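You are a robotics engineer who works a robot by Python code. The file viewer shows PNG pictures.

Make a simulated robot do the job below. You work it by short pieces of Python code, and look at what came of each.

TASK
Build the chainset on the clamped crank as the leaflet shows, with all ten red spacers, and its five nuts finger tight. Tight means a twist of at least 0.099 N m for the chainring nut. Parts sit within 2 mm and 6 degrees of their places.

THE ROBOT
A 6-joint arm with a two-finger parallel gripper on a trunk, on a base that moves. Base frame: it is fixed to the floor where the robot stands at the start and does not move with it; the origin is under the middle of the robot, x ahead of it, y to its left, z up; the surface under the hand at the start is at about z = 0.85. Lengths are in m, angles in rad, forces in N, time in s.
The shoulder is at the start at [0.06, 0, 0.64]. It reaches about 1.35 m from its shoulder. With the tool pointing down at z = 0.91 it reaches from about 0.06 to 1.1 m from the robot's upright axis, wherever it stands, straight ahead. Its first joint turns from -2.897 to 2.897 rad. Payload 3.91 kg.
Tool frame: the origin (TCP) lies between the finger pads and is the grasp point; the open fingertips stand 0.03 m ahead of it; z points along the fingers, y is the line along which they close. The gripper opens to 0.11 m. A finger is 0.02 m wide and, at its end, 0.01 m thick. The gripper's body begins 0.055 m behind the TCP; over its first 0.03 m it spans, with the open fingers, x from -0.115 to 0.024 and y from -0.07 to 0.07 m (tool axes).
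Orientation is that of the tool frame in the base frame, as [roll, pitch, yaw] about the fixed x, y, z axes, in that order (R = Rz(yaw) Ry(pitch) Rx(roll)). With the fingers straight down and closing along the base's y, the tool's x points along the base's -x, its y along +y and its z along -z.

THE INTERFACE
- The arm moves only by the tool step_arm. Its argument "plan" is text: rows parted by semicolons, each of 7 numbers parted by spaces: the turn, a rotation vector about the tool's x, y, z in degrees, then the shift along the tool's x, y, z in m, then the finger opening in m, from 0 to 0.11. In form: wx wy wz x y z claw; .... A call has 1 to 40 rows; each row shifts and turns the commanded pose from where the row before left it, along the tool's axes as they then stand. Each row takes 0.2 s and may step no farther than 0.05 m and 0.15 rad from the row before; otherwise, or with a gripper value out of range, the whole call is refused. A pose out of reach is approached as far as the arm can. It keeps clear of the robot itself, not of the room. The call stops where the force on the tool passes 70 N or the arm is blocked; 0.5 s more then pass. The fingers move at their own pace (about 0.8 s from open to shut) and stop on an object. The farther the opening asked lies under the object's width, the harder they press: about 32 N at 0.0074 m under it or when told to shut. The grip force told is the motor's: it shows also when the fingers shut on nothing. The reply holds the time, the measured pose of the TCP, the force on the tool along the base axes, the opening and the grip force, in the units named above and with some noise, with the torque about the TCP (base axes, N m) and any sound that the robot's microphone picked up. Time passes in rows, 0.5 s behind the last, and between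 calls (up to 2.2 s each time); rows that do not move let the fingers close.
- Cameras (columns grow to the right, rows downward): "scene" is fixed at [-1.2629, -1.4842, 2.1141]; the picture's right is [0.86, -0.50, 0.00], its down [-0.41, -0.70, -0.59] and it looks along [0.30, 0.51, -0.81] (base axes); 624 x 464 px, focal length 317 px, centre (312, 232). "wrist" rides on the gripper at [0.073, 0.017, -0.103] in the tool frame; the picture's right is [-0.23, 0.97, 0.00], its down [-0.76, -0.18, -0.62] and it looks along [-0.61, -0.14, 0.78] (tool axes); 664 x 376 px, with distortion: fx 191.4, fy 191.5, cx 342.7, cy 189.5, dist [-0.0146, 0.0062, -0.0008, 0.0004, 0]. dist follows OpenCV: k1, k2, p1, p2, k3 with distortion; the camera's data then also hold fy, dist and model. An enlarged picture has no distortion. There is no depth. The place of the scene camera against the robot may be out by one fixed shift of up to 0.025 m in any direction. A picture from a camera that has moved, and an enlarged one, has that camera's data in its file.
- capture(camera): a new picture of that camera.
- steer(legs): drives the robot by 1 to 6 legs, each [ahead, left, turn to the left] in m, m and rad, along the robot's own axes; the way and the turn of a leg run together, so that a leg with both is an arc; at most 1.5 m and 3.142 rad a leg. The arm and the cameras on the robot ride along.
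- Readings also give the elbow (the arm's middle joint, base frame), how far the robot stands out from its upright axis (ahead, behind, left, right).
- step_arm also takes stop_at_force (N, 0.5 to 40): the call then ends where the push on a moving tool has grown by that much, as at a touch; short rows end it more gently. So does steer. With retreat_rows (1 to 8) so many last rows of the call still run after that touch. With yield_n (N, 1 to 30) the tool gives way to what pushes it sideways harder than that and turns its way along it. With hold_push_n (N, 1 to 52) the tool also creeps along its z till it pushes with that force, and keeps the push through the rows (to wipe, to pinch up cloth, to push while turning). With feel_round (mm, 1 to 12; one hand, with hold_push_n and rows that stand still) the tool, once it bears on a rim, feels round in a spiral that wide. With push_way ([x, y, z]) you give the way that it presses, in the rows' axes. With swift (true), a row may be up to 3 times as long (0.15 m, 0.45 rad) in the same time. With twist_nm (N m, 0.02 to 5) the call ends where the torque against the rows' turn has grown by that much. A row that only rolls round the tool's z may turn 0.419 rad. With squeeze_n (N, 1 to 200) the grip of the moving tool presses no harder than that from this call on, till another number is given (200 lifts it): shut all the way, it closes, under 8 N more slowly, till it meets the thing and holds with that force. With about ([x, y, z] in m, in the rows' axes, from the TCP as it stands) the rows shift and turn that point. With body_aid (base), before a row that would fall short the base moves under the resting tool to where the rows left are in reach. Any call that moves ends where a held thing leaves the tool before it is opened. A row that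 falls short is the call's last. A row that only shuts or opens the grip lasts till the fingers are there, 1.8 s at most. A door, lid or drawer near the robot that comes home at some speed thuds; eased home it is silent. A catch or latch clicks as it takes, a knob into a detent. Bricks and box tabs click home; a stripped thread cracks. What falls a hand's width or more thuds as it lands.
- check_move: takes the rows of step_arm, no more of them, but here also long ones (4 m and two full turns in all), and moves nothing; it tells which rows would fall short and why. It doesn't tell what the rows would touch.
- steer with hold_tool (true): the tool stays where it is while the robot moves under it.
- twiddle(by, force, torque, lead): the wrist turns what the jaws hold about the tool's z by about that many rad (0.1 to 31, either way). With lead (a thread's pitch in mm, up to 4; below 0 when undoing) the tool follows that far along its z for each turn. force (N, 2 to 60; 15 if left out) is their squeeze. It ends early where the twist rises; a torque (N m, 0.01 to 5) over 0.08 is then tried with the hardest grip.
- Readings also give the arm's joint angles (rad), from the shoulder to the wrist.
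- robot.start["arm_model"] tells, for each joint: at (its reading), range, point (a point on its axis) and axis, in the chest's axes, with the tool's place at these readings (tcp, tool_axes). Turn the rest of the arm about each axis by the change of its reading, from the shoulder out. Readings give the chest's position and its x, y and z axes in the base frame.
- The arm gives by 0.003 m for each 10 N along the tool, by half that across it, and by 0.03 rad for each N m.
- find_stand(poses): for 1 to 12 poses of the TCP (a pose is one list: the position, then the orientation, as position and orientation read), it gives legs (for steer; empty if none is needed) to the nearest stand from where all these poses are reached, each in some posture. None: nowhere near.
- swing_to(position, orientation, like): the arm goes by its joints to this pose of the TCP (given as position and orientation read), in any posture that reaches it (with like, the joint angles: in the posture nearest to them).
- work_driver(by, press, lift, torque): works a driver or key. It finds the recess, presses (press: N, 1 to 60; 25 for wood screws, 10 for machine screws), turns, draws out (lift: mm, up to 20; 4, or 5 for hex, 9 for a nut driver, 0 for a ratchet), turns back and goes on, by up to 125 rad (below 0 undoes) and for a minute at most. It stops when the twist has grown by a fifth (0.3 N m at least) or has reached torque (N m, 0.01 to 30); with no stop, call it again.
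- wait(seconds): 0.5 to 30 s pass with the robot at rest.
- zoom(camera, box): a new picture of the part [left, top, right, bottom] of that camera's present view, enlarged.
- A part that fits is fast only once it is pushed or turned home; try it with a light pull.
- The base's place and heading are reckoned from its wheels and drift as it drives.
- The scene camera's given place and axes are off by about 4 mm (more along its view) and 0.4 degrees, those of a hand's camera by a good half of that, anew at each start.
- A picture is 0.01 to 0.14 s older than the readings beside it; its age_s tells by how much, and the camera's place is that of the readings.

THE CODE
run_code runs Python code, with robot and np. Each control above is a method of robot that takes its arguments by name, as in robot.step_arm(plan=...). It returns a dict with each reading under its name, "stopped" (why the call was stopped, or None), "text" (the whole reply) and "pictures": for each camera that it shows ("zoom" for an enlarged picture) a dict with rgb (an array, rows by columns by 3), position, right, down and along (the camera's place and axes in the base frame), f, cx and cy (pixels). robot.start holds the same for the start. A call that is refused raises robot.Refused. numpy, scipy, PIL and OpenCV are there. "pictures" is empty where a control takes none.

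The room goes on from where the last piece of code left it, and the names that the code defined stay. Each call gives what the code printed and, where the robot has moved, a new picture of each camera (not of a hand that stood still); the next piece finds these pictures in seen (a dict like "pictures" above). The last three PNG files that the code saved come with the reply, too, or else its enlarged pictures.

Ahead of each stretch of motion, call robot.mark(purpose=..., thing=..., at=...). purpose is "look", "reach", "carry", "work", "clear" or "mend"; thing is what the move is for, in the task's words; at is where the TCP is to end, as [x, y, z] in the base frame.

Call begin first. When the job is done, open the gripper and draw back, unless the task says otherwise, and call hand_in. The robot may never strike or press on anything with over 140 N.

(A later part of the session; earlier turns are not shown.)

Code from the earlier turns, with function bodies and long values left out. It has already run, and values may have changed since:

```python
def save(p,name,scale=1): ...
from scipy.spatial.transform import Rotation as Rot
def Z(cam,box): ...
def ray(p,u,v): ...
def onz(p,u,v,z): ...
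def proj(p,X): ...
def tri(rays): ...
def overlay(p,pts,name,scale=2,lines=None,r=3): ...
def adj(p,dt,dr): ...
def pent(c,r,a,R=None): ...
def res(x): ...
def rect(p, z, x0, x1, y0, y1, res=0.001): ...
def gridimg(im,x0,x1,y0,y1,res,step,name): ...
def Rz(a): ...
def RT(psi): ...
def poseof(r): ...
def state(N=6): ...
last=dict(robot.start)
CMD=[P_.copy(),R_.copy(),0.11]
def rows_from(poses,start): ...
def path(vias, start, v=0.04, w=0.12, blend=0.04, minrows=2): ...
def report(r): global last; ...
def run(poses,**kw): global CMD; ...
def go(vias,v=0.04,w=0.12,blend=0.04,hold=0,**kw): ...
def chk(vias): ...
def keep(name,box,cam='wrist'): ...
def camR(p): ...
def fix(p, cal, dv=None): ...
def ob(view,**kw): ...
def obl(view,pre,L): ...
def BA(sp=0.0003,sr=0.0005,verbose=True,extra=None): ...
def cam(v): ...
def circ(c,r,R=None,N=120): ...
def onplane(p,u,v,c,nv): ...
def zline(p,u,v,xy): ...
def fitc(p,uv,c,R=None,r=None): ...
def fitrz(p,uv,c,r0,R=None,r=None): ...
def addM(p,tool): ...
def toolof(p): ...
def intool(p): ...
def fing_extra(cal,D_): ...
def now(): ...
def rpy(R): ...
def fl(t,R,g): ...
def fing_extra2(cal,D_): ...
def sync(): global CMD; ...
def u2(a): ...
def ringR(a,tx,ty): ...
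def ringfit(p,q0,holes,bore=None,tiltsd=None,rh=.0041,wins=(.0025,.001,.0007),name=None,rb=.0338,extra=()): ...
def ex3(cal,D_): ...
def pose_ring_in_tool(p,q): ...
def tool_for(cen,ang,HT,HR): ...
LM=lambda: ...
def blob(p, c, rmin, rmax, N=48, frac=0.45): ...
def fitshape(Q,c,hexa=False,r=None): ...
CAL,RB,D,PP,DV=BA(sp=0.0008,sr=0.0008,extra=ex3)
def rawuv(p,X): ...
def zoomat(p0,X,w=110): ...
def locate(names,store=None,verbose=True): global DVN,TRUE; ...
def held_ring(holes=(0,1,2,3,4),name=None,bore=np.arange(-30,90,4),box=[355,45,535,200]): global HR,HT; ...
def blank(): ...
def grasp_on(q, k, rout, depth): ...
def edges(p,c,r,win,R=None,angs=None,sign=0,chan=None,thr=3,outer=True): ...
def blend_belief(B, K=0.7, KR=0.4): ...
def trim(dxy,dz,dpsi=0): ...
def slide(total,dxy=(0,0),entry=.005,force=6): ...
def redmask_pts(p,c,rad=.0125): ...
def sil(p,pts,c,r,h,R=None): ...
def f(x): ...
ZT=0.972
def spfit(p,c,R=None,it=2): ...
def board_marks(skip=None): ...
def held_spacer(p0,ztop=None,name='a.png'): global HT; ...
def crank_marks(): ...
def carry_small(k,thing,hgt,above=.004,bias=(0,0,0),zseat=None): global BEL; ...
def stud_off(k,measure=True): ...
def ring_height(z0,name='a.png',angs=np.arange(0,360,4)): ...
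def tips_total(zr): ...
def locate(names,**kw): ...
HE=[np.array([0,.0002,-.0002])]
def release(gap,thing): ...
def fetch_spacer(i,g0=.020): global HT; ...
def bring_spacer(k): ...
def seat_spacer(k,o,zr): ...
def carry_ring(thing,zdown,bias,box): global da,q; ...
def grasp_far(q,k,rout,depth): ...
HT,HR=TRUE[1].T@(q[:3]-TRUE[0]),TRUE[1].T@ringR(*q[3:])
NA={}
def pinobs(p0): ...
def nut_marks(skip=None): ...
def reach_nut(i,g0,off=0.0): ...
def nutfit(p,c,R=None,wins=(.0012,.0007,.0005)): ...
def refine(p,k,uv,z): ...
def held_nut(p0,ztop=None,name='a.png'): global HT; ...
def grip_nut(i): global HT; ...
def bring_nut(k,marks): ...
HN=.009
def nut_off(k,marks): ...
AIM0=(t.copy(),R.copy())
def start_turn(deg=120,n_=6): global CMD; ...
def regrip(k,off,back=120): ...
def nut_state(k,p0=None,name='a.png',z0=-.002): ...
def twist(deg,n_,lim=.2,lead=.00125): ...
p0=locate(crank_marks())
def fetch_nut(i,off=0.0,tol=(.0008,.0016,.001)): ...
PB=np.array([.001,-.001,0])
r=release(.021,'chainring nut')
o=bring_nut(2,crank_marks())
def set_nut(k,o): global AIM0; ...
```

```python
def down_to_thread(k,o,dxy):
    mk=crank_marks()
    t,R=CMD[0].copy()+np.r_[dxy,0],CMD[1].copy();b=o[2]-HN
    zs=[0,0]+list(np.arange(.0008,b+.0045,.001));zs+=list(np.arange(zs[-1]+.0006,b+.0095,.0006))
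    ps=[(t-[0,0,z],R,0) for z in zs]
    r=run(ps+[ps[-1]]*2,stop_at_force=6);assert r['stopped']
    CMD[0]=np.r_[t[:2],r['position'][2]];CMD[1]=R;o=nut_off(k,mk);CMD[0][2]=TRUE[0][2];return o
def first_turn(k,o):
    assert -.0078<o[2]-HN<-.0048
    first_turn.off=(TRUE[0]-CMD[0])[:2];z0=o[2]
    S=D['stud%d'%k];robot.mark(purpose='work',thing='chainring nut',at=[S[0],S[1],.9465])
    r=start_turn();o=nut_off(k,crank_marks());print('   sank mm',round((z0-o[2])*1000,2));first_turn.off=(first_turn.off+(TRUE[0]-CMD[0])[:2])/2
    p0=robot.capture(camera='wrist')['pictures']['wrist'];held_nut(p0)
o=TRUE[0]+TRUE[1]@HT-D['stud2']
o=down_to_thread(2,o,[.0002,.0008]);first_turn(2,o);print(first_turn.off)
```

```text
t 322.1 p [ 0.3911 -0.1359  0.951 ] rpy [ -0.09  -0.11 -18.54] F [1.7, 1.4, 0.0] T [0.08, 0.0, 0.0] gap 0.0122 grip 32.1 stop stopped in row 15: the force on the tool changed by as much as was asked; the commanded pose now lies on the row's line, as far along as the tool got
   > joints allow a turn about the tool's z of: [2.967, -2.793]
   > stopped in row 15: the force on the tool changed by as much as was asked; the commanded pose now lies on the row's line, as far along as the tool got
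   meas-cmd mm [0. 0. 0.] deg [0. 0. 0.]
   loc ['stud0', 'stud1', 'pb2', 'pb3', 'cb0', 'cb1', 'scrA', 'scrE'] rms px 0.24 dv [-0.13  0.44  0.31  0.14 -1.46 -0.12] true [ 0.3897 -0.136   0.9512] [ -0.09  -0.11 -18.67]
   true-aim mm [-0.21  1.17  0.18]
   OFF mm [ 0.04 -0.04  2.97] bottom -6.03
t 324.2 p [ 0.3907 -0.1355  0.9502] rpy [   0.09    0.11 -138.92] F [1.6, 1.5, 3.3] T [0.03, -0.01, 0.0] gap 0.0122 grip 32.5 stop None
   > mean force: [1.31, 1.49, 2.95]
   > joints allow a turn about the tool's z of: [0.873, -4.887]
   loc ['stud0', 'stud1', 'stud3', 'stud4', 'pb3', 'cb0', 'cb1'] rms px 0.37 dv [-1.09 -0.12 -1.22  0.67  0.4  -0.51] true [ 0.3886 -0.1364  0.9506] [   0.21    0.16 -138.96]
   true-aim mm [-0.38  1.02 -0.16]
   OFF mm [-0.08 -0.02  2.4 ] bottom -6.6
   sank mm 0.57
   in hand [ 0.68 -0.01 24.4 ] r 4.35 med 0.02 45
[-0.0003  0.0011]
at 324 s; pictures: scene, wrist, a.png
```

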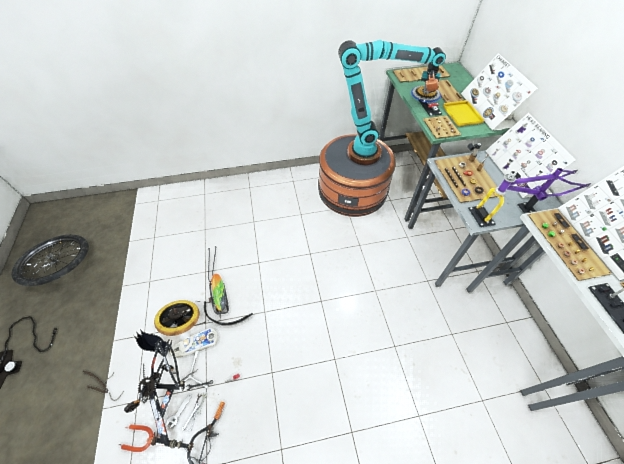

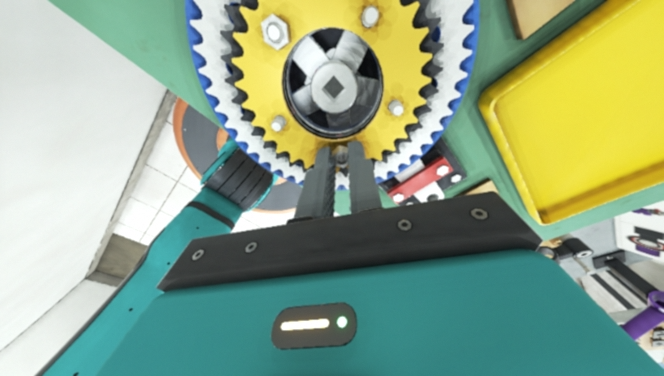

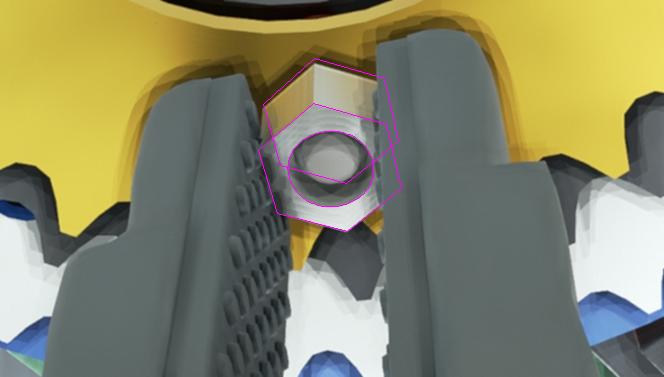

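```python
def regrip(k,off,back=120):
    S=D['stud%d'%k];top=(TRUE[0]+TRUE[1]@HT)[2]
    CMD[0][2]=TRUE[0][2]-.0007
    t,R=CMD[0].copy(),CMD[1].copy();g=np.r_[S[:2]-off,top+.0247];R2=R@Rz(-back)
    ps=[(t,R,.021),((t+g)/2,R@Rz(-5),.021),(g,R@Rz(-13),.021)]
    rest=back-13;n_=int(np.ceil(rest/22));ps+=[(g,R@Rz(-13-rest*(i+1)/n_),.021) for i in range(n_)]+[(g,R2,.021)]
    r=run(ps);locate(crank_marks());print('   TCP off stud mm',((TRUE[0]-S)*1000).round(2));return r
def run_down(k):
    tot=0
    for by in(31,14):
        r=robot.twiddle(by=by,force=15,torque=.2,lead=1.25);report(r);tot+=r['fingers rolled']
        p0=locate(crank_marks());nut_state(k,p0)
        if r['stopped'] or any(w in r['text'] for w in('twist','torque ','tight')):break
    print('total',tot);return r
r=regrip(2,first_turn.off-.0002)
assert np.linalg.norm((TRUE[0]-D['stud2'])[:2])<.0012
r=run_down(2)
```

```text
t 326.6 p [ 0.3912 -0.1355  0.9504] rpy [ -0.38   0.06 -18.43] F [-0.8, 0.0, 0.6] T [-0.03, 0.0, -0.04] gap 0.0212 grip 0.0 stop None
   > joints allow a turn about the tool's z of: [2.967, -2.793]
   meas-cmd mm [ 1.55  1.36 -0.5 ] deg [-0.34  0.17  0.07]
   loc ['stud0', 'stud1', 'stud3', 'pb2', 'pb3', 'cb0', 'cb1', 'scrA', 'scrE'] rms px 0.21 dv [ 1.21 -0.22 -0.47  0.35 -0.67  0.06] true [ 0.3896 -0.1361  0.9509] [ -0.37  -0.07 -18.45]
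   true-aim mm [-0.01  0.74  0.03]
   TCP off stud mm [ 0.49 -0.15 27.13]
t 391.5 p [ 0.3899 -0.1354  0.9478] rpy [   0.66   -0.69 -169.51] F [-0.7, -0.5, 1.2] T [0.01, -0.02, 0.01] gap 0.0213 grip 0.2 stop None
   > mean force: [-0.29, 0.16, -0.3]
   > fingers rolled: 21.468
   > strokes: 8
   loc ['stud0', 'stud1', 'stud2', 'stud3', 'stud4', 'pb2', 'pb3', 'cb0', 'cb1'] rms px 0.41 dv [-2.17  1.47  0.38  0.62  0.58 -1.4 ] true [ 0.3882 -0.1362  0.9469] [   0.67   -0.71 -169.65]
   true-aim mm [-1.48  0.69 -4.  ]
   nut 2 top rel tip mm -1.95 flats at 41.0 tipfound True fingers at 40.3
t 456.1 p [ 0.3906 -0.1347  0.9457] rpy [ -0.84  -0.8  -71.31] F [0.1, -0.1, 0.1] T [0.03, -0.01, -0.01] gap 0.0409 grip 0.1 stop None
   > mean force: [-0.05, -0.14, 0.04]
   > fingers rolled: 13.998
   > strokes: 6
   loc ['stud0', 'stud1', 'stud2', 'stud4', 'scrE'] rms px 0.21 dv [ 0.73 -0.26 -0.26  0.31 -0.12  0.25] true [ 0.3892 -0.1353  0.947 ] [ -0.79  -0.8  -71.44]
   true-aim mm [-0.46  1.55 -3.9 ]
   nut 2 top rel tip mm -2.25 flats at 55.0 tipfound True fingers at 18.6
total 35.466
at 456 s; pictures: scene, wrist, a.png
```

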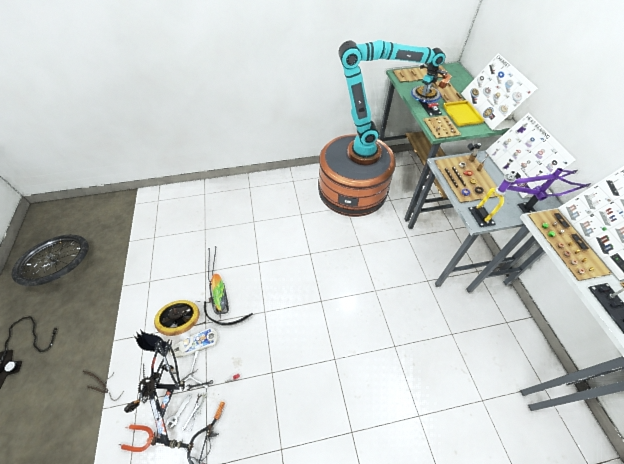

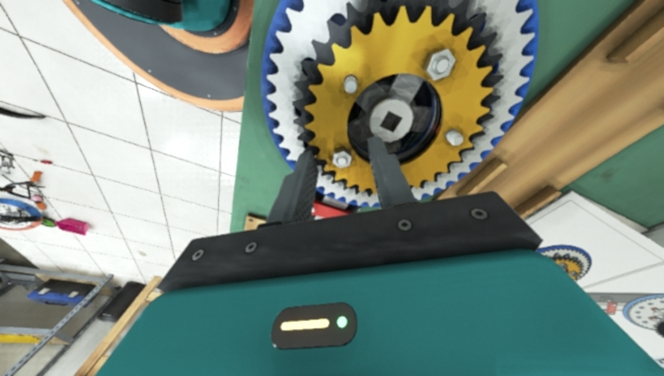

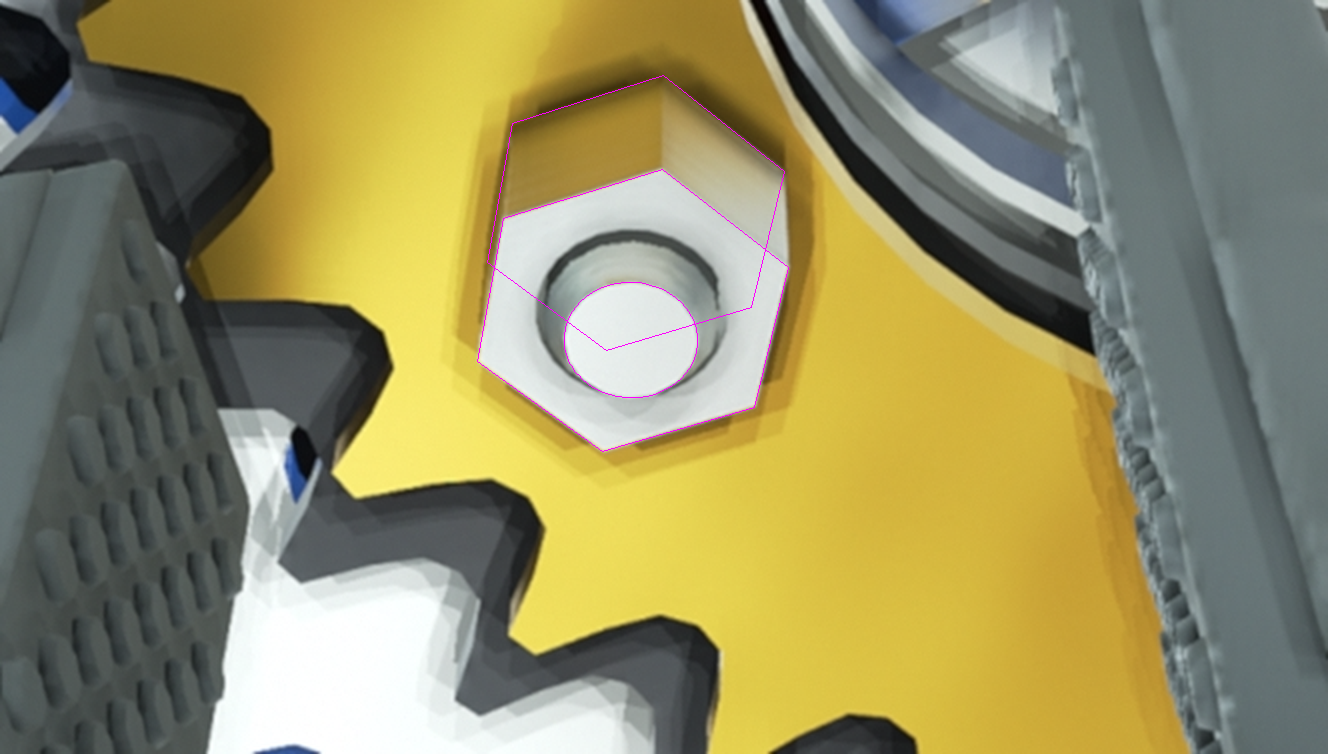

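```python
def final_twist(k,flats,span=57,n_=38,near=None):
    S=D['stud%d'%k];y=rpy(TRUE[1])[2]
    CMD[0],CMD[1],CMD[2]=TRUE[0].copy(),TRUE[1].copy(),last['finger_gap']
    CMD[1]=Rot.from_rotvec(.35*Rot.from_matrix(RT(y)@TRUE[1].T).as_rotvec()).as_matrix()@TRUE[1]
    y0=y if near is None else near
    psi=y0+((flats-90-y0+30)%60-30);g=np.r_[S[:2],.9464];Rg=RT(psi)
    r=run(path([(g,Rg,.020)],CMD,v=.002,w=.14)+[(g,Rg,.020),(g,Rg,0),(g,Rg,0),(g,Rg,0)]);locate(crank_marks())
    r,did=twist(span,n_);p0=locate(crank_marks());nut_state(k,p0);return r
r=final_twist(2,55.0)
```

```text
t 458.6 p [ 0.391  -0.1356  0.9467] rpy [ -0.21  -0.06 -94.74] F [-1.3, 1.1, -0.2] T [-0.05, 0.04, 0.01] gap 0.012 grip 31.9 stop None
   > mean force: [-0.84, 0.31, 0.28]
   > joints allow a turn about the tool's z of: [1.745, -4.189]
   meas-cmd mm [1.84 0.37 0.3 ] deg [-0.04  0.21  0.26]
   loc ['stud0', 'stud1', 'stud2', 'stud3', 'stud4', 'cb0'] rms px 0.25 dv [ 0.13  0.05  0.89  0.15  0.37 -0.41] true [ 0.3893 -0.1361  0.9465] [ -0.13  -0.16 -94.78]
   true-aim mm [ 0.12 -0.15  0.13]
t 459.7 p [ 0.3911 -0.1353  0.9467] rpy [ -0.21  -0.34 -96.63] F [-0.4, -1.7, -0.6] T [0.03, 0.01, 0.01] gap 0.0121 grip 32.1 stop stopped in row 3: the torque grew by the amount asked; the commanded pose is now the measured one
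   > joints allow a turn about the tool's z of: [1.571, -4.189]
   > stopped in row 3: the torque grew by the amount asked; the commanded pose is now the measured one
   turned 1.9
   loc ['stud0', 'stud1', 'stud2', 'stud3', 'stud4', 'cb0'] rms px 0.18 dv [-0.76  0.26  0.01 -0.21  0.34  1.26] true [ 0.3893 -0.1359  0.9466] [ -0.21  -0.4  -96.75]
   true-aim mm [0.18 0.11 0.19]
   nut 2 top rel tip mm -2.25 flats at 53.5 tipfound True fingers at 53.2
at 460 s; pictures: scene, wrist, a.png
```

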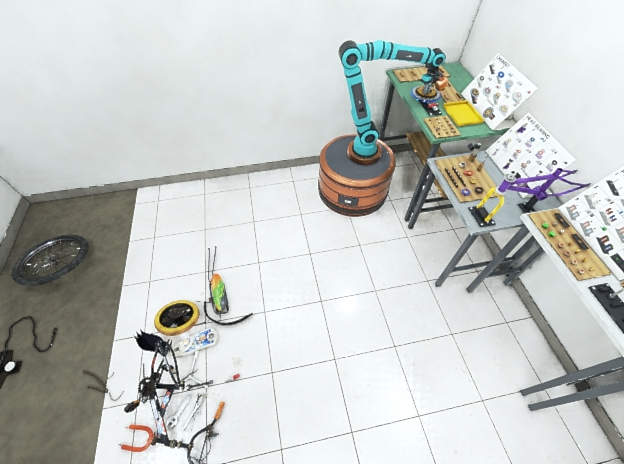

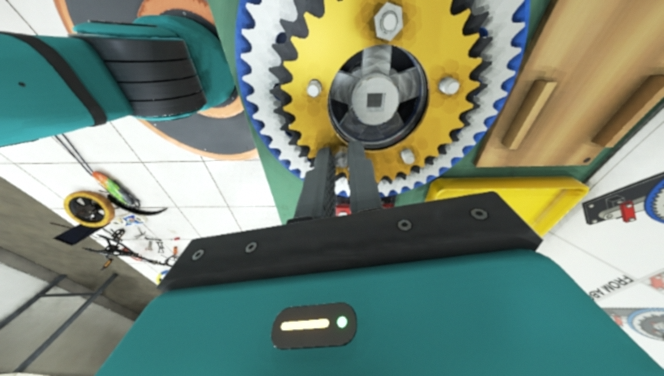

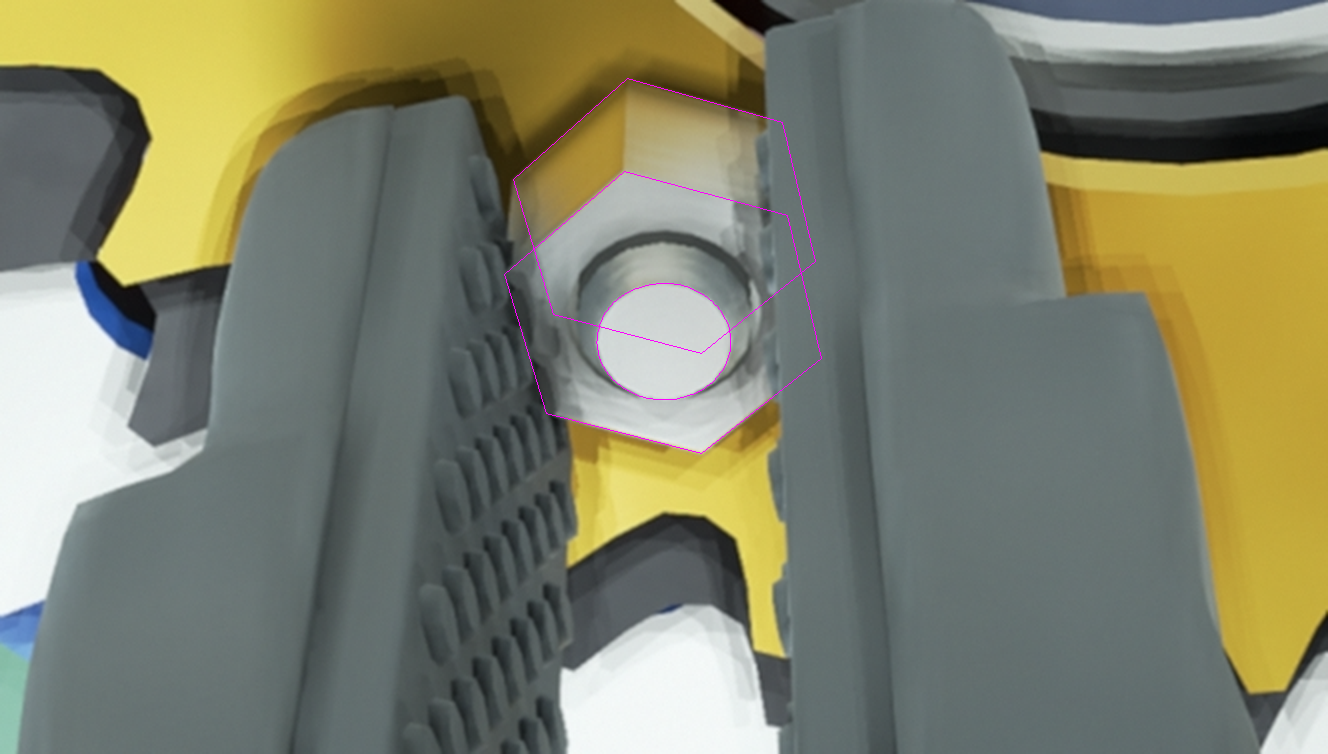

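```python
CMD[0],CMD[1]=TRUE[0].copy(),TRUE[1].copy()
r=release(.021,'chainring nut');fetch_nut(2)
grip_nut(2);HE[:]=[np.array([-.0003,.0015,0])]*2;o=bring_nut(4,crank_marks())
def align_nut(k,o):
    for it in range(3):
        if np.linalg.norm(o[:2])<.00075:break
        trim(-(.6 if it==0 else .5)*o[:2],-np.clip((o[2]-HN-.002)*.8,0,.003));o=nut_off(k,crank_marks())
    return o
o=align_nut(4,o);o=down_to_thread(4,o,-.5*o[:2])
```

```text
t 460.2 p [ 0.3906 -0.1337  0.9461] rpy [ -0.32  -0.34 -96.63] F [0.5, 0.5, -0.2] T [0.0, -0.03, -0.01] gap 0.0211 grip 0.0 stop None
   > mean force: [0.07, -0.82, 0.01]
   > joints allow a turn about the tool's z of: [1.571, -4.189]
   meas-cmd mm [ 1.26  2.16 -0.48] deg [0.07 0.1  0.12]
t 464.1 p [ 0.3578 -0.419   0.9075] rpy [  0.32   0.06 -18.02] F [0.4, 0.2, 0.2] T [0.06, 0.04, 0.02] gap 0.0211 grip 0.2 stop None
   > mean force: [0.38, -0.18, -0.4]
   > joints allow a turn about the tool's z of: [3.665, -2.269]
   meas-cmd mm [ 2.13  0.4  -1.24] deg [ 0.32 -0.04 -0.02]
   loc ['pb3', 'scrD', 'nut2', 'nut3', 'nut4', 'pn4', 'pn8', 'pn9'] rms px 1.64 dv [ 0.14  0.05  0.28  0.6  -1.34 -0.18] true [ 0.3567 -0.4198  0.9077] [  0.34   0.13 -17.99]
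   true-aim mm [ 1.08 -0.4  -1.02]
t 465.9 p [ 0.3583 -0.4209  0.899 ] rpy [  0.15  -0.4  -18.02] F [-0.5, -0.2, -0.9] T [0.03, 0.0, 0.0] gap 0.0201 grip 0.1 stop None
   > mean force: [0.45, 0.15, -0.11]
   > joints allow a turn about the tool's z of: [3.665, -2.269]
   meas-cmd mm [ 1.63 -0.5   0.26] deg [ 0.02 -0.43 -0.02]
   loc ['pb3', 'scrD', 'nut2', 'nut3', 'nut4', 'pn4', 'pn8', 'pn9'] rms px 1.47 dv [-0.72  0.29 -0.04  0.54 -1.    0.52] true [ 0.3573 -0.4205  0.8991] [  0.14  -0.43 -18.04]
   true-aim mm [ 0.63 -0.07  0.33]
   grasp error (tool axes) mm [-0.63  0.13 -0.33]
t 466.9 p [ 0.3583 -0.4194  0.8999] rpy [  0.15  -0.4  -18.02] F [-0.1, 0.1, 1.4] T [0.03, -0.01, 0.02] gap 0.0122 grip 31.9 stop None
   > mean force: [0.26, -0.12, 0.63]
   > joints allow a turn about the tool's z of: [3.665, -2.269]
   meas-cmd mm [1.63 1.   1.16] deg [ 0.02 -0.43 -0.02]
   loc ['pb3', 'scrD', 'nut3', 'nut4', 'pn4', 'pn8', 'pn9'] rms px 1.61 dv [ 0.6   0.05  0.67 -0.21 -0.61  0.95] true [ 0.357  -0.4198  0.8991] [  0.15  -0.43 -18.06]
   true-aim mm [0.34 0.59 0.34]
   in hand [ 0.85 -0.09 25.14] r 4.33 med 0.03 45
t 470.4 p [ 0.4686 -0.1127  0.9628] rpy [ -0.09  -0.17 -18.48] F [0.0, -0.4, 0.4] T [0.0, 0.0, 0.03] gap 0.0122 grip 31.9 stop None
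   > mean force: [0.12, -0.37, -0.75]
   > joints allow a turn about the tool's z of: [2.967, -2.967]
   meas-cmd mm [ 0.31  0.35 -0.17] deg [-0.14 -0.13  0.02]
   loc ['stud0', 'stud1', 'stud2', 'stud3', 'pb2', 'pb3', 'cb0', 'cb1', 'scrA', 'scrE'] rms px 0.35 dv [ 0.26 -0.57  0.07 -0.78 -2.42  1.69] true [ 0.4671 -0.1133  0.9632] [ -0.05  -0.2  -18.51]
   true-aim mm [-1.24 -0.2   0.27]
   in hand [ 0.79 -0.08 25.14] r 4.36 med 0.02 44
   OFF mm [-0.8  -1.76 14.26]
t 471.3 p [ 0.4689 -0.111   0.9612] rpy [ -0.09  -0.17 -18.48] F [0.4, -0.1, 0.5] T [-0.03, 0.04, -0.03] gap 0.0122 grip 32.5 stop None
   > mean force: [-0.17, -0.14, 0.06]
   > joints allow a turn about the tool's z of: [2.967, -2.967]
   meas-cmd mm [0.12 1.   0.84] deg [-0.14 -0.13  0.02]
   loc ['stud0', 'stud1', 'stud2', 'stud3', 'pb2', 'pb3', 'cb0', 'cb1', 'scrA', 'scrE'] rms px 0.28 dv [ 0.73 -0.07 -0.15 -1.37  0.37 -1.01] true [ 0.4678 -0.1119  0.961 ] [ -0.05  -0.21 -18.53]
   true-aim mm [-0.94  0.12  0.68]
   OFF mm [-0.02 -0.38 12.06] bottom 3.06
t 474.4 p [ 0.4686 -0.1114  0.9524] rpy [ -0.09  -0.23 -18.48] F [1.0, -1.1, -0.3] T [-0.06, -0.06, 0.01] gap 0.0122 grip 32.1 stop stopped in row 13: the force on the tool changed by as much as was asked; the commanded pose now lies on the row's line, as far along as the tool got
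   > joints allow a turn about the tool's z of: [2.967, -2.967]
   > stopped in row 13: the force on the tool changed by as much as was asked; the commanded pose now lies on the row's line, as far along as the tool got
   meas-cmd mm [0. 0. 0.] deg [0. 0. 0.]
   loc ['stud0', 'stud1', 'stud2', 'stud3', 'pb2', 'pb3', 'cb0', 'cb1', 'scrA', 'scrE'] rms px 0.34 dv [-0.49  1.06  0.54 -0.95  0.02  0.95] true [ 0.4678 -0.1114  0.9519] [ -0.13  -0.27 -18.54]
   true-aim mm [-1.02  0.38 -0.48]
   OFF mm [-0.07  0.03  2.95] bottom -6.05
at 474 s; pictures: scene, wrist, c.png, b.png, a.png
```

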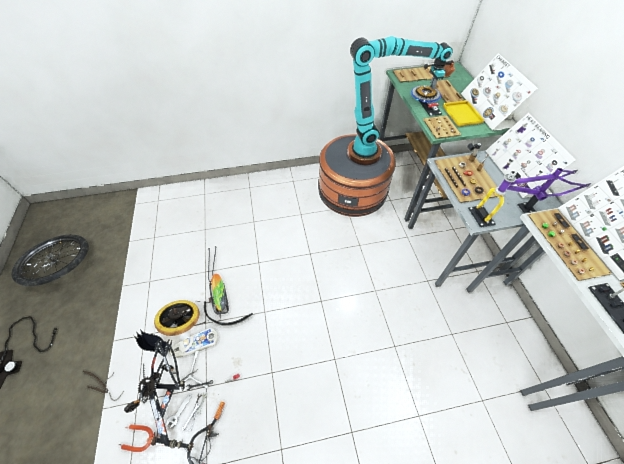

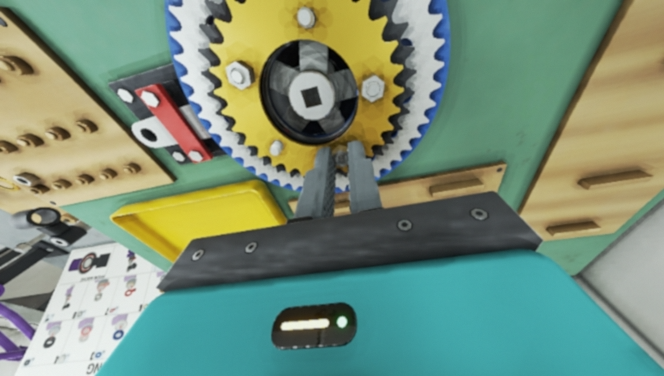

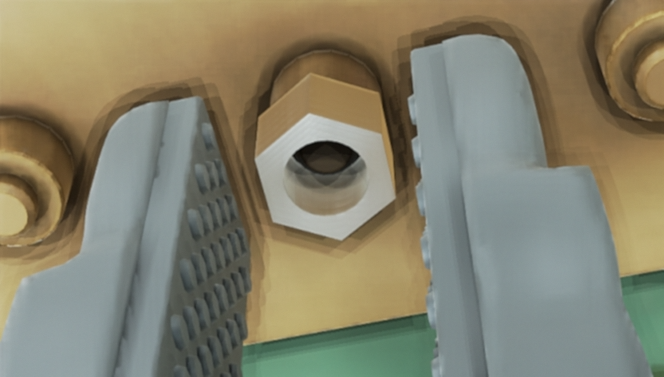

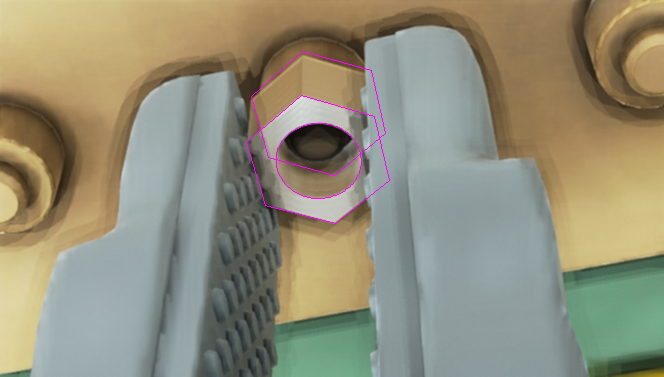

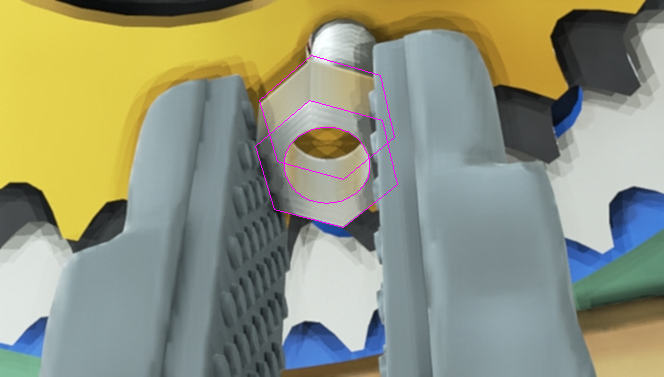

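```python
def ease(deg,mx=23.):
    n_=2
    while True:
        s=np.array([min(1,(i+1)/2.6,(n_-i)/2.6) for i in range(n_)])
        if s.sum()*mx>=abs(deg):return s/s.sum()*deg
        n_+=1
def swing_back(g,back):
    t,R=CMD[0].copy(),CMD[1].copy();a=np.cumsum(ease(back))
    ps=[(t,R,.021)]+[(t+(g-t)*min(1,(i+1)/3),R@Rz(-x),.021) for i,x in enumerate(a)]
    ps+=[(g,ps[-1][1],.021),(g,ps[-1][1],0)]
    return ps
def stroke(deg,slow=0,lim=.2):
    t,R=CMD[0].copy(),CMD[1].copy()
    st=list(ease(deg-slow)) if deg>slow else []
    if slow:st+=[4.]*int(slow/4)
    a=np.cumsum(st);ps=[(t-[0,0,.00125*x/360],R@Rz(x),0) for x in a]
    y0=rpy(poseof(last)[1])[2];r=run(ps+[ps[-1]],twist_nm=lim);return r
def start_nut(k,o):
    assert -.0078<o[2]-HN<-.0048
    off=(TRUE[0]-CMD[0])[:2];z0=o[2];S=D['stud%d'%k];robot.mark(purpose='work',thing='chainring nut',at=[S[0],S[1],.9465])
    r=start_turn(150,7);assert not r['stopped'];o=nut_off(k,crank_marks());print('   sank mm',round((z0-o[2])*1000,2))
    off=(off+(TRUE[0]-CMD[0])[:2])/2-np.array(r['mean force'][:2])*.00015
    CMD[0][2]=TRUE[0][2]-.0007
    return np.r_[S[:2]-off,S[2]+o[2]+.0247]
g=start_nut(4,o)
ps=swing_back(g,300);print(robot.check_move(plan=rows_from(ps,CMD))['text'])
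r=run(ps);locate(crank_marks());print('TCP off',(TRUE[0]-D['stud4'])*1000)
r=stroke(300);p0=locate(crank_marks());nut_state(4,p0,z0=.0014)
```

```text
t 476.8 p [ 0.4686 -0.1108  0.9508] rpy [   0.26    0.   -168.37] F [-0.4, -1.4, 3.2] T [-0.03, -0.01, 0.01] gap 0.0122 grip 32.6 stop None
   > mean force: [-1.09, -1.35, 2.86]
   > joints allow a turn about the tool's z of: [0.349, -5.585]
   loc ['stud0', 'stud3', 'pb3', 'cb1'] rms px 0.69 dv [-1.21 -0.29  0.87  0.08  0.34  0.47] true [ 0.4666 -0.1115  0.9514] [   0.18   -0.12 -168.41]
   true-aim mm [-0.69  0.21 -0.03]
   OFF mm [0.14 0.01 2.4 ] bottom -6.6
   sank mm 0.55
every row is in reach
t 481.3 p [ 0.4689 -0.1115  0.9499] rpy [ -0.09   0.17 131.59] F [-1.2, -2.2, 0.3] T [-0.04, -0.02, 0.0] gap 0.0123 grip 31.2 stop None
   > mean force: [-0.49, -0.68, -0.01]
   > joints allow a turn about the tool's z of: [5.411, -0.349]
   meas-cmd mm [ 1.05  0.37 -1.03] deg [-0.07 -0.18  0.09]
   loc ['stud0', 'stud2', 'stud3', 'pb2', 'cb0', 'cb1', 'scrA'] rms px 0.67 dv [-0.62 -0.59 -0.63  2.   -0.83 -0.23] true [ 0.4667 -0.1109  0.9501] [ -0.04   0.11 131.49]
   true-aim mm [-1.16  0.94 -0.79]
TCP off [-0.468   0.442  26.3119]
t 484.8 p [ 0.4682 -0.1106  0.9493] rpy [   0.26    0.   -168.25] F [-0.9, -1.4, 0.2] T [-0.01, 0.04, 0.0] gap 0.0122 grip 31.4 stop None
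   > joints allow a turn about the tool's z of: [0.349, -5.585]
   meas-cmd mm [ 0.35  1.27 -0.59] deg [-0.26 -0.05  0.25]
   loc ['stud0', 'stud3', 'pb3', 'cb1'] rms px 0.76 dv [ 0.52 -0.51 -0.24 -0.51  0.31 -0.61] true [ 0.4665 -0.1115  0.949 ] [   0.15   -0.01 -168.38]
   true-aim mm [-1.36  0.4  -0.86]
   nut 4 top rel tip mm 1.2 flats at 42.0 tipfound True fingers at 41.6
at 485 s; pictures: scene, wrist, a.png
```

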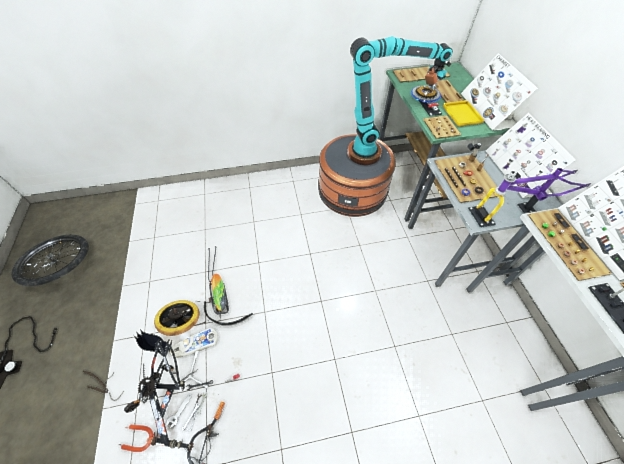

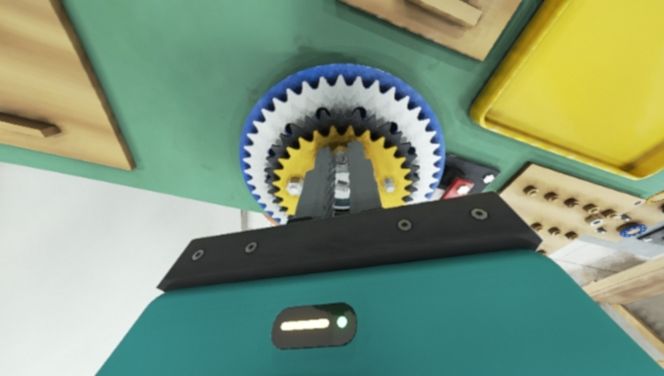

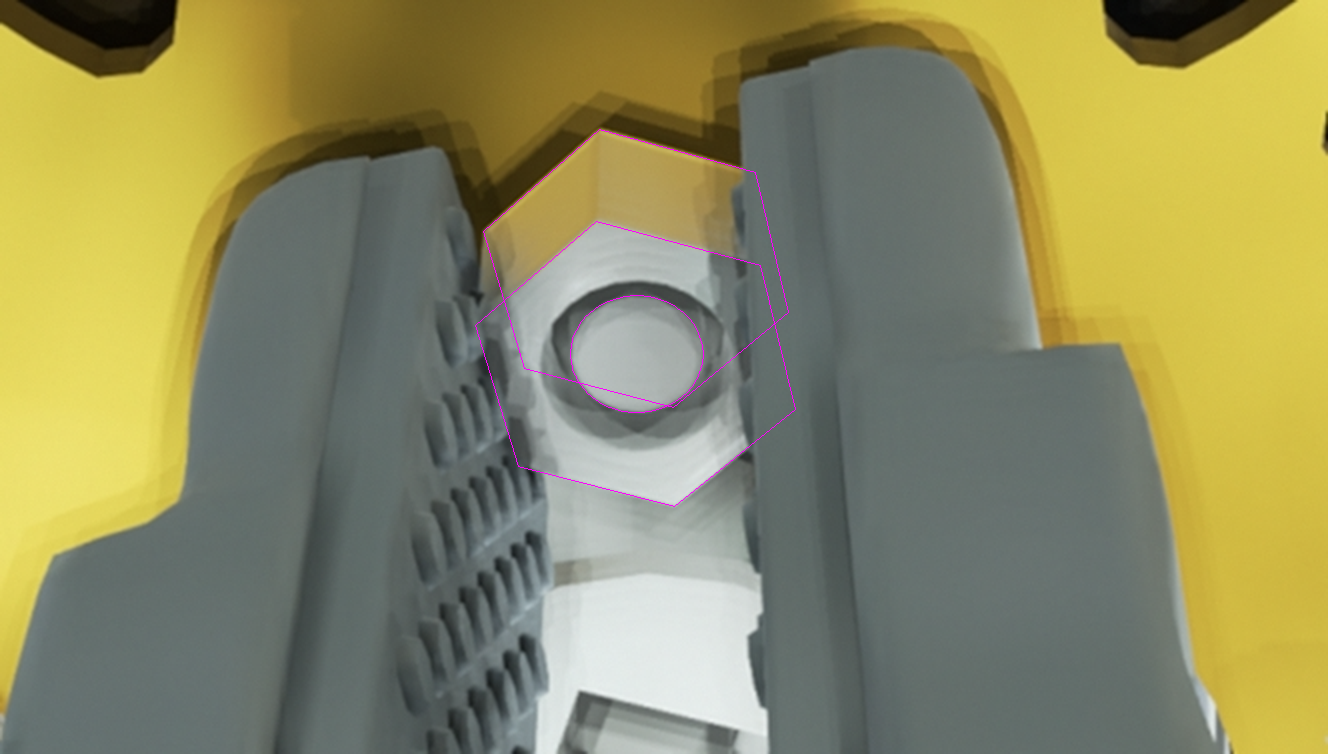

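```python
def finish_nut(k,z,first_up=0.0):
    S=D['stud%d'%k];up=first_up
    for it in range(6):
        left=(z+.00227)/.00125*360;print('left deg',round(left))
        if left<360:break
        r=run(swing_back(CMD[0]+[0,0,up],300));up=0;r=stroke(300)
        p0=locate(crank_marks(),verbose=False);z,a=nut_state(k,p0,z0=z-.00104,name=None)
        if r['stopped']:print('EARLY STOP');return r
    back=int(min(300,np.ceil((left+70)/60)*60));fast=max(0,left-55);slow=int(min(back-fast,120)//4*4)
    r=run(swing_back(CMD[0].copy(),back));r=stroke(fast+slow,slow)
    p0=locate(crank_marks());nut_state(k,p0);return r
r=finish_nut(4,.0012,.0005)
```

```text
left deg 999
t 489.2 p [ 0.4685 -0.1105  0.9496] rpy [  0.09   0.23 131.81] F [-2.4, -2.0, 0.6] T [-0.01, 0.02, -0.02] gap 0.0123 grip 32.0 stop None
   > mean force: [-1.23, -1.15, 0.08]
   > joints allow a turn about the tool's z of: [5.585, -0.349]
   meas-cmd mm [ 0.65  1.37 -0.79] deg [-0.23 -0.08  0.31]
t 492.7 p [ 0.4678 -0.1108  0.9488] rpy [   0.26   -0.06 -168.43] F [-2.5, -4.1, -0.3] T [-0.11, 0.01, -0.03] gap 0.0122 grip 32.6 stop None
   > joints allow a turn about the tool's z of: [0.349, -5.585]
   meas-cmd mm [-0.05  1.07 -0.54] deg [-0.27  0.    0.07]
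   true-aim mm [-0.99  0.54 -1.02]
   nut 4 top rel tip mm 0.16 flats at 41.0 tipfound True fingers at 41.6
left deg 700
t 497.9 p [ 0.4678 -0.1109  0.9485] rpy [ -0.03   0.   131.81] F [0.5, -3.0, -0.3] T [-0.06, 0.01, 0.02] gap 0.0122 grip 31.7 stop None
   > mean force: [-0.27, -0.71, 0.2]
   > joints allow a turn about the tool's z of: [5.585, -0.349]
   meas-cmd mm [-0.05  0.97 -0.84] deg [ 0.02 -0.03  0.31]
t 501.4 p [ 0.4686 -0.1103  0.9478] rpy [   0.38    0.17 -168.25] F [0.2, -2.0, 0.1] T [-0.04, -0.01, 0.04] gap 0.0122 grip 32.1 stop None
   > joints allow a turn about the tool's z of: [0.349, -5.585]
   meas-cmd mm [ 0.75  1.57 -0.5 ] deg [-0.34 -0.24  0.25]
   true-aim mm [-1.09  0.51 -1.31]
   nut 4 top rel tip mm -0.83 flats at 41.5 tipfound True fingers at 41.7
left deg 415
t 505.9 p [ 0.4685 -0.1101  0.9481] rpy [  0.03   0.11 131.59] F [-2.5, -2.0, 0.5] T [-0.02, 0.02, -0.02] gap 0.0123 grip 32.6 stop None
   > mean force: [-0.86, -0.87, 0.04]
   > joints allow a turn about the tool's z of: [5.585, -0.349]
   meas-cmd mm [ 0.65  1.77 -0.2 ] deg [-0.11 -0.05  0.09]
t 509.5 p [ 0.4689 -0.1114  0.9467] rpy [   0.21    0.11 -168.31] F [-0.6, -0.7, 0.6] T [-0.02, -0.07, -0.02] gap 0.0122 grip 32.3 stop None
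   > joints allow a turn about the tool's z of: [0.349, -5.585]
   meas-cmd mm [ 1.05  0.47 -0.56] deg [-0.18 -0.15  0.19]
   true-aim mm [-1.4   0.37 -0.97]
   nut 4 top rel tip mm -1.87 flats at 41.5 tipfound True fingers at 41.7
left deg 115
t 513.5 p [ 0.4694 -0.111   0.9464] rpy [-0.03  0.23 71.88] F [-0.8, 0.4, -0.1] T [-0.02, -0.02, 0.01] gap 0.0123 grip 32.1 stop None
   > mean force: [-0.31, -0.09, 0.4]
   > joints allow a turn about the tool's z of: [4.538, -1.396]
   meas-cmd mm [ 1.55  0.87 -0.86] deg [-0.23  0.04  0.38]
t 519.3 p [ 0.4687 -0.1114  0.945 ] rpy [ -0.21   0.06 -44.61] F [-0.1, -2.4, 0.2] T [-0.08, 0.03, -0.06] gap 0.0123 grip 31.9 stop stopped in row 20: the torque grew by the amount asked; the commanded pose is now the measured one
   > joints allow a turn about the tool's z of: [2.443, -3.491]
   > stopped in row 20: the torque grew by the amount asked; the commanded pose is now the measured one
   meas-cmd mm [0. 0. 0.] deg [0. 0. 0.]
   loc ['stud0', 'stud1', 'stud2', 'stud3', 'stud4', 'pb2', 'pb3', 'cb0', 'cb1', 'scrA', 'scrB', 'scrE'] rms px 0.36 dv [ 0.15 -0.77  0.12 -0.35  1.61 -0.48] true [ 0.4677 -0.1115  0.9456] [ -0.29  -0.01 -44.61]
   true-aim mm [-1.02 -0.15  0.62]
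   nut 4 top rel tip mm -2.2 flats at 46.0 tipfound True fingers at 45.4
at 519 s; pictures: scene, wrist, a.png
```

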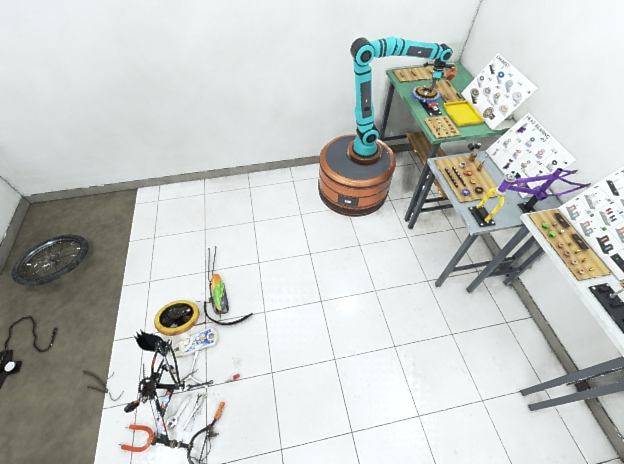

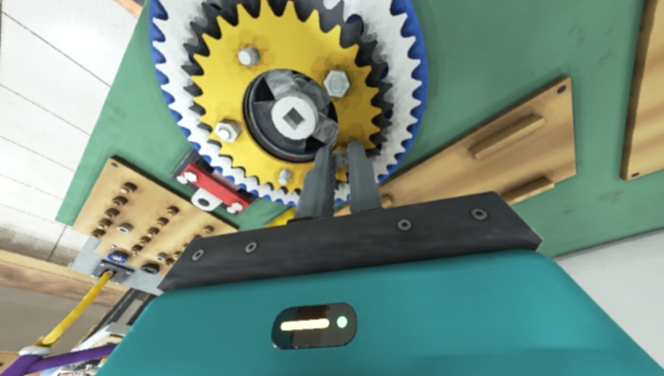

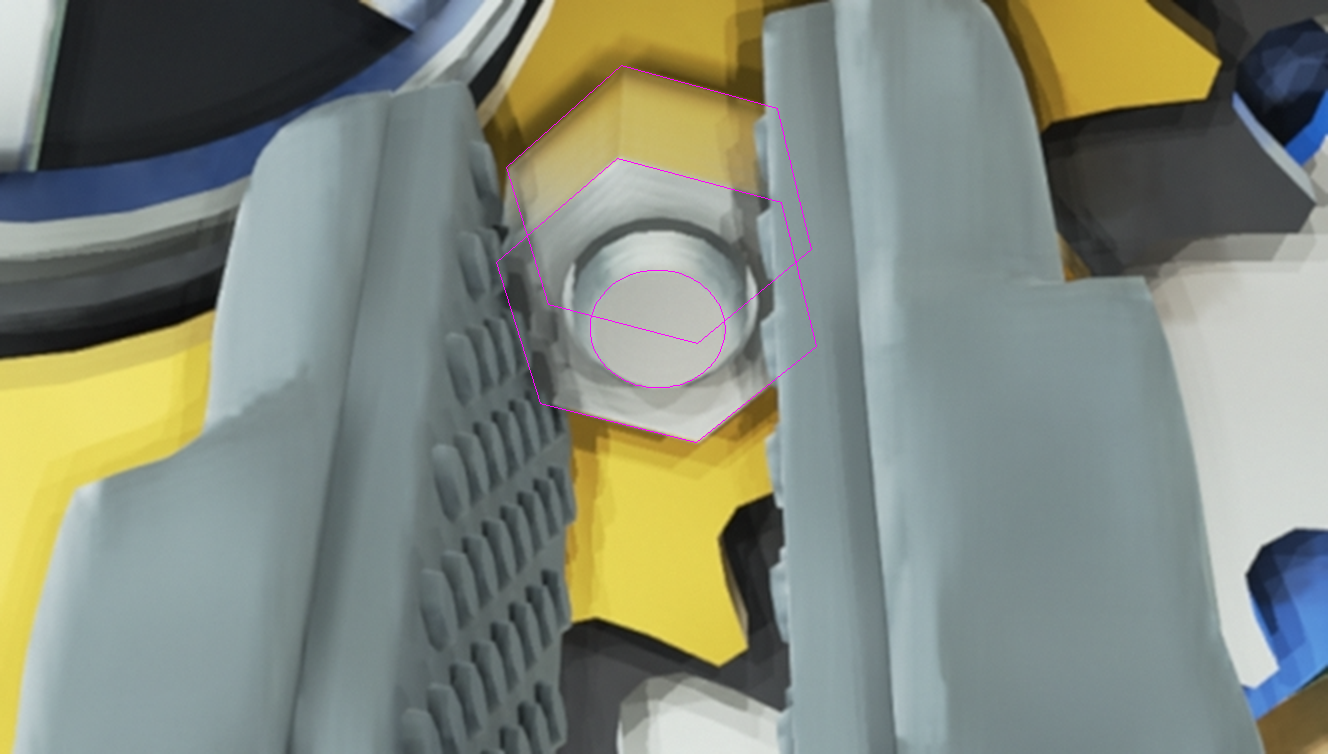

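```python
CMD[0],CMD[1]=TRUE[0].copy(),TRUE[1].copy();PB=np.array([.0015,-.0008,-.0005])
r=release(.021,'chainring nut');fetch_nut(4)
grip_nut(4);HE[:]=[np.array([-.0012,.0008,0])]*2;o=bring_nut(1,crank_marks())
```

```text
t 519.9 p [ 0.4688 -0.111   0.945 ] rpy [ -0.44   0.06 -44.44] F [-0.1, -0.3, -0.1] T [0.0, 0.0, 0.02] gap 0.0214 grip 0.0 stop None
   > mean force: [-0.31, -0.05, 0.04]
   > joints allow a turn about the tool's z of: [2.443, -3.491]
   meas-cmd mm [ 1.12  0.55 -0.62] deg [-0.06  0.15  0.17]
t 523.6 p [ 0.2738 -0.4151  0.9075] rpy [  0.09  -0.29 -17.91] F [0.5, 0.3, 0.2] T [0.02, 0.0, 0.02] gap 0.0214 grip 0.1 stop None
   > mean force: [0.37, 0.15, -0.3]
   > joints allow a turn about the tool's z of: [3.665, -2.094]
   meas-cmd mm [ 2.99 -0.5   0.49] deg [-0.   -0.3   0.23]
   loc ['pb2', 'pb3', 'scrE', 'nut3', 'nut4', 'pn4', 'pn8'] rms px 1.19 dv [-0.41  0.24 -0.71 -0.57 -0.65  1.54] true [ 0.2726 -0.4162  0.9067] [  0.04  -0.28 -17.92]
   true-aim mm [ 1.77 -1.57 -0.27]
t 525.4 p [ 0.2738 -0.416   0.8917] rpy [  0.09  -0.29 -17.91] F [-0.3, -0.7, 0.2] T [-0.03, 0.03, 0.01] gap 0.0214 grip 0.1 stop None
   > mean force: [-0.09, 0.1, -0.36]
   > joints allow a turn about the tool's z of: [3.665, -2.094]
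   meas-cmd mm [ 1.49 -0.6   1.19] deg [-0.   -0.3   0.23]
   loc ['pb2', 'pb3', 'scrE', 'nut4', 'pn4', 'pn5', 'pn8'] rms px 1.18 dv [ 1.03 -0.96 -1.36  1.29 -0.35  0.37] true [ 0.2731 -0.4156  0.8892] [  0.19  -0.19 -17.9 ]
   true-aim mm [ 0.75 -0.23 -1.29]
   grasp error (tool axes) mm [-0.79  0.01  1.29]
t 526.0 p [ 0.2746 -0.416   0.889 ] rpy [  0.09  -0.17 -17.91] F [0.1, 0.1, 0.2] T [-0.01, 0.0, -0.01] gap 0.0124 grip 31.8 stop None
   > mean force: [-0.09, -0.07, 0.31]
   > joints allow a turn about the tool's z of: [3.665, -2.094]
   meas-cmd mm [ 2.29 -0.6  -1.51] deg [ 0.03 -0.19  0.23]
   loc ['pb2', 'pb3', 'scrE', 'pn9'] rms px 0.6 dv [-0.22 -0.86 -0.    0.09 -1.54  0.35] true [ 0.2737 -0.415   0.8892] [  0.16  -0.08 -17.89]
   true-aim mm [ 1.41  0.38 -1.36]
   in hand [ 0.9  -0.11 23.44] r 4.34 med 0.04 45
t 529.5 p [ 0.3915 -0.0859  0.9608] rpy [  0.03   0.   -18.37] F [0.9, -0.6, 0.0] T [0.02, 0.01, 0.02] gap 0.0124 grip 31.9 stop None
   > mean force: [0.42, -0.41, -0.07]
   > joints allow a turn about the tool's z of: [2.793, -2.967]
   meas-cmd mm [-0.19  0.51 -0.48] deg [ 0.03 -0.01  0.13]
   loc ['stud0', 'stud2', 'pb2', 'pb3', 'cb0', 'cb1', 'scrE'] rms px 0.22 dv [ 0.6   0.61 -0.23 -0.47 -0.3   0.26] true [ 0.3907 -0.0875  0.9607] [  0.12  -0.03 -18.43]
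   true-aim mm [-1.02 -1.09 -0.61]
   in hand [ 0.83 -0.05 23.44] r 4.38 med 0.02 45
   OFF mm [ 0.29 -1.82 13.39]
at 530 s; pictures: scene, wrist, c.png, b.png, a.png
```

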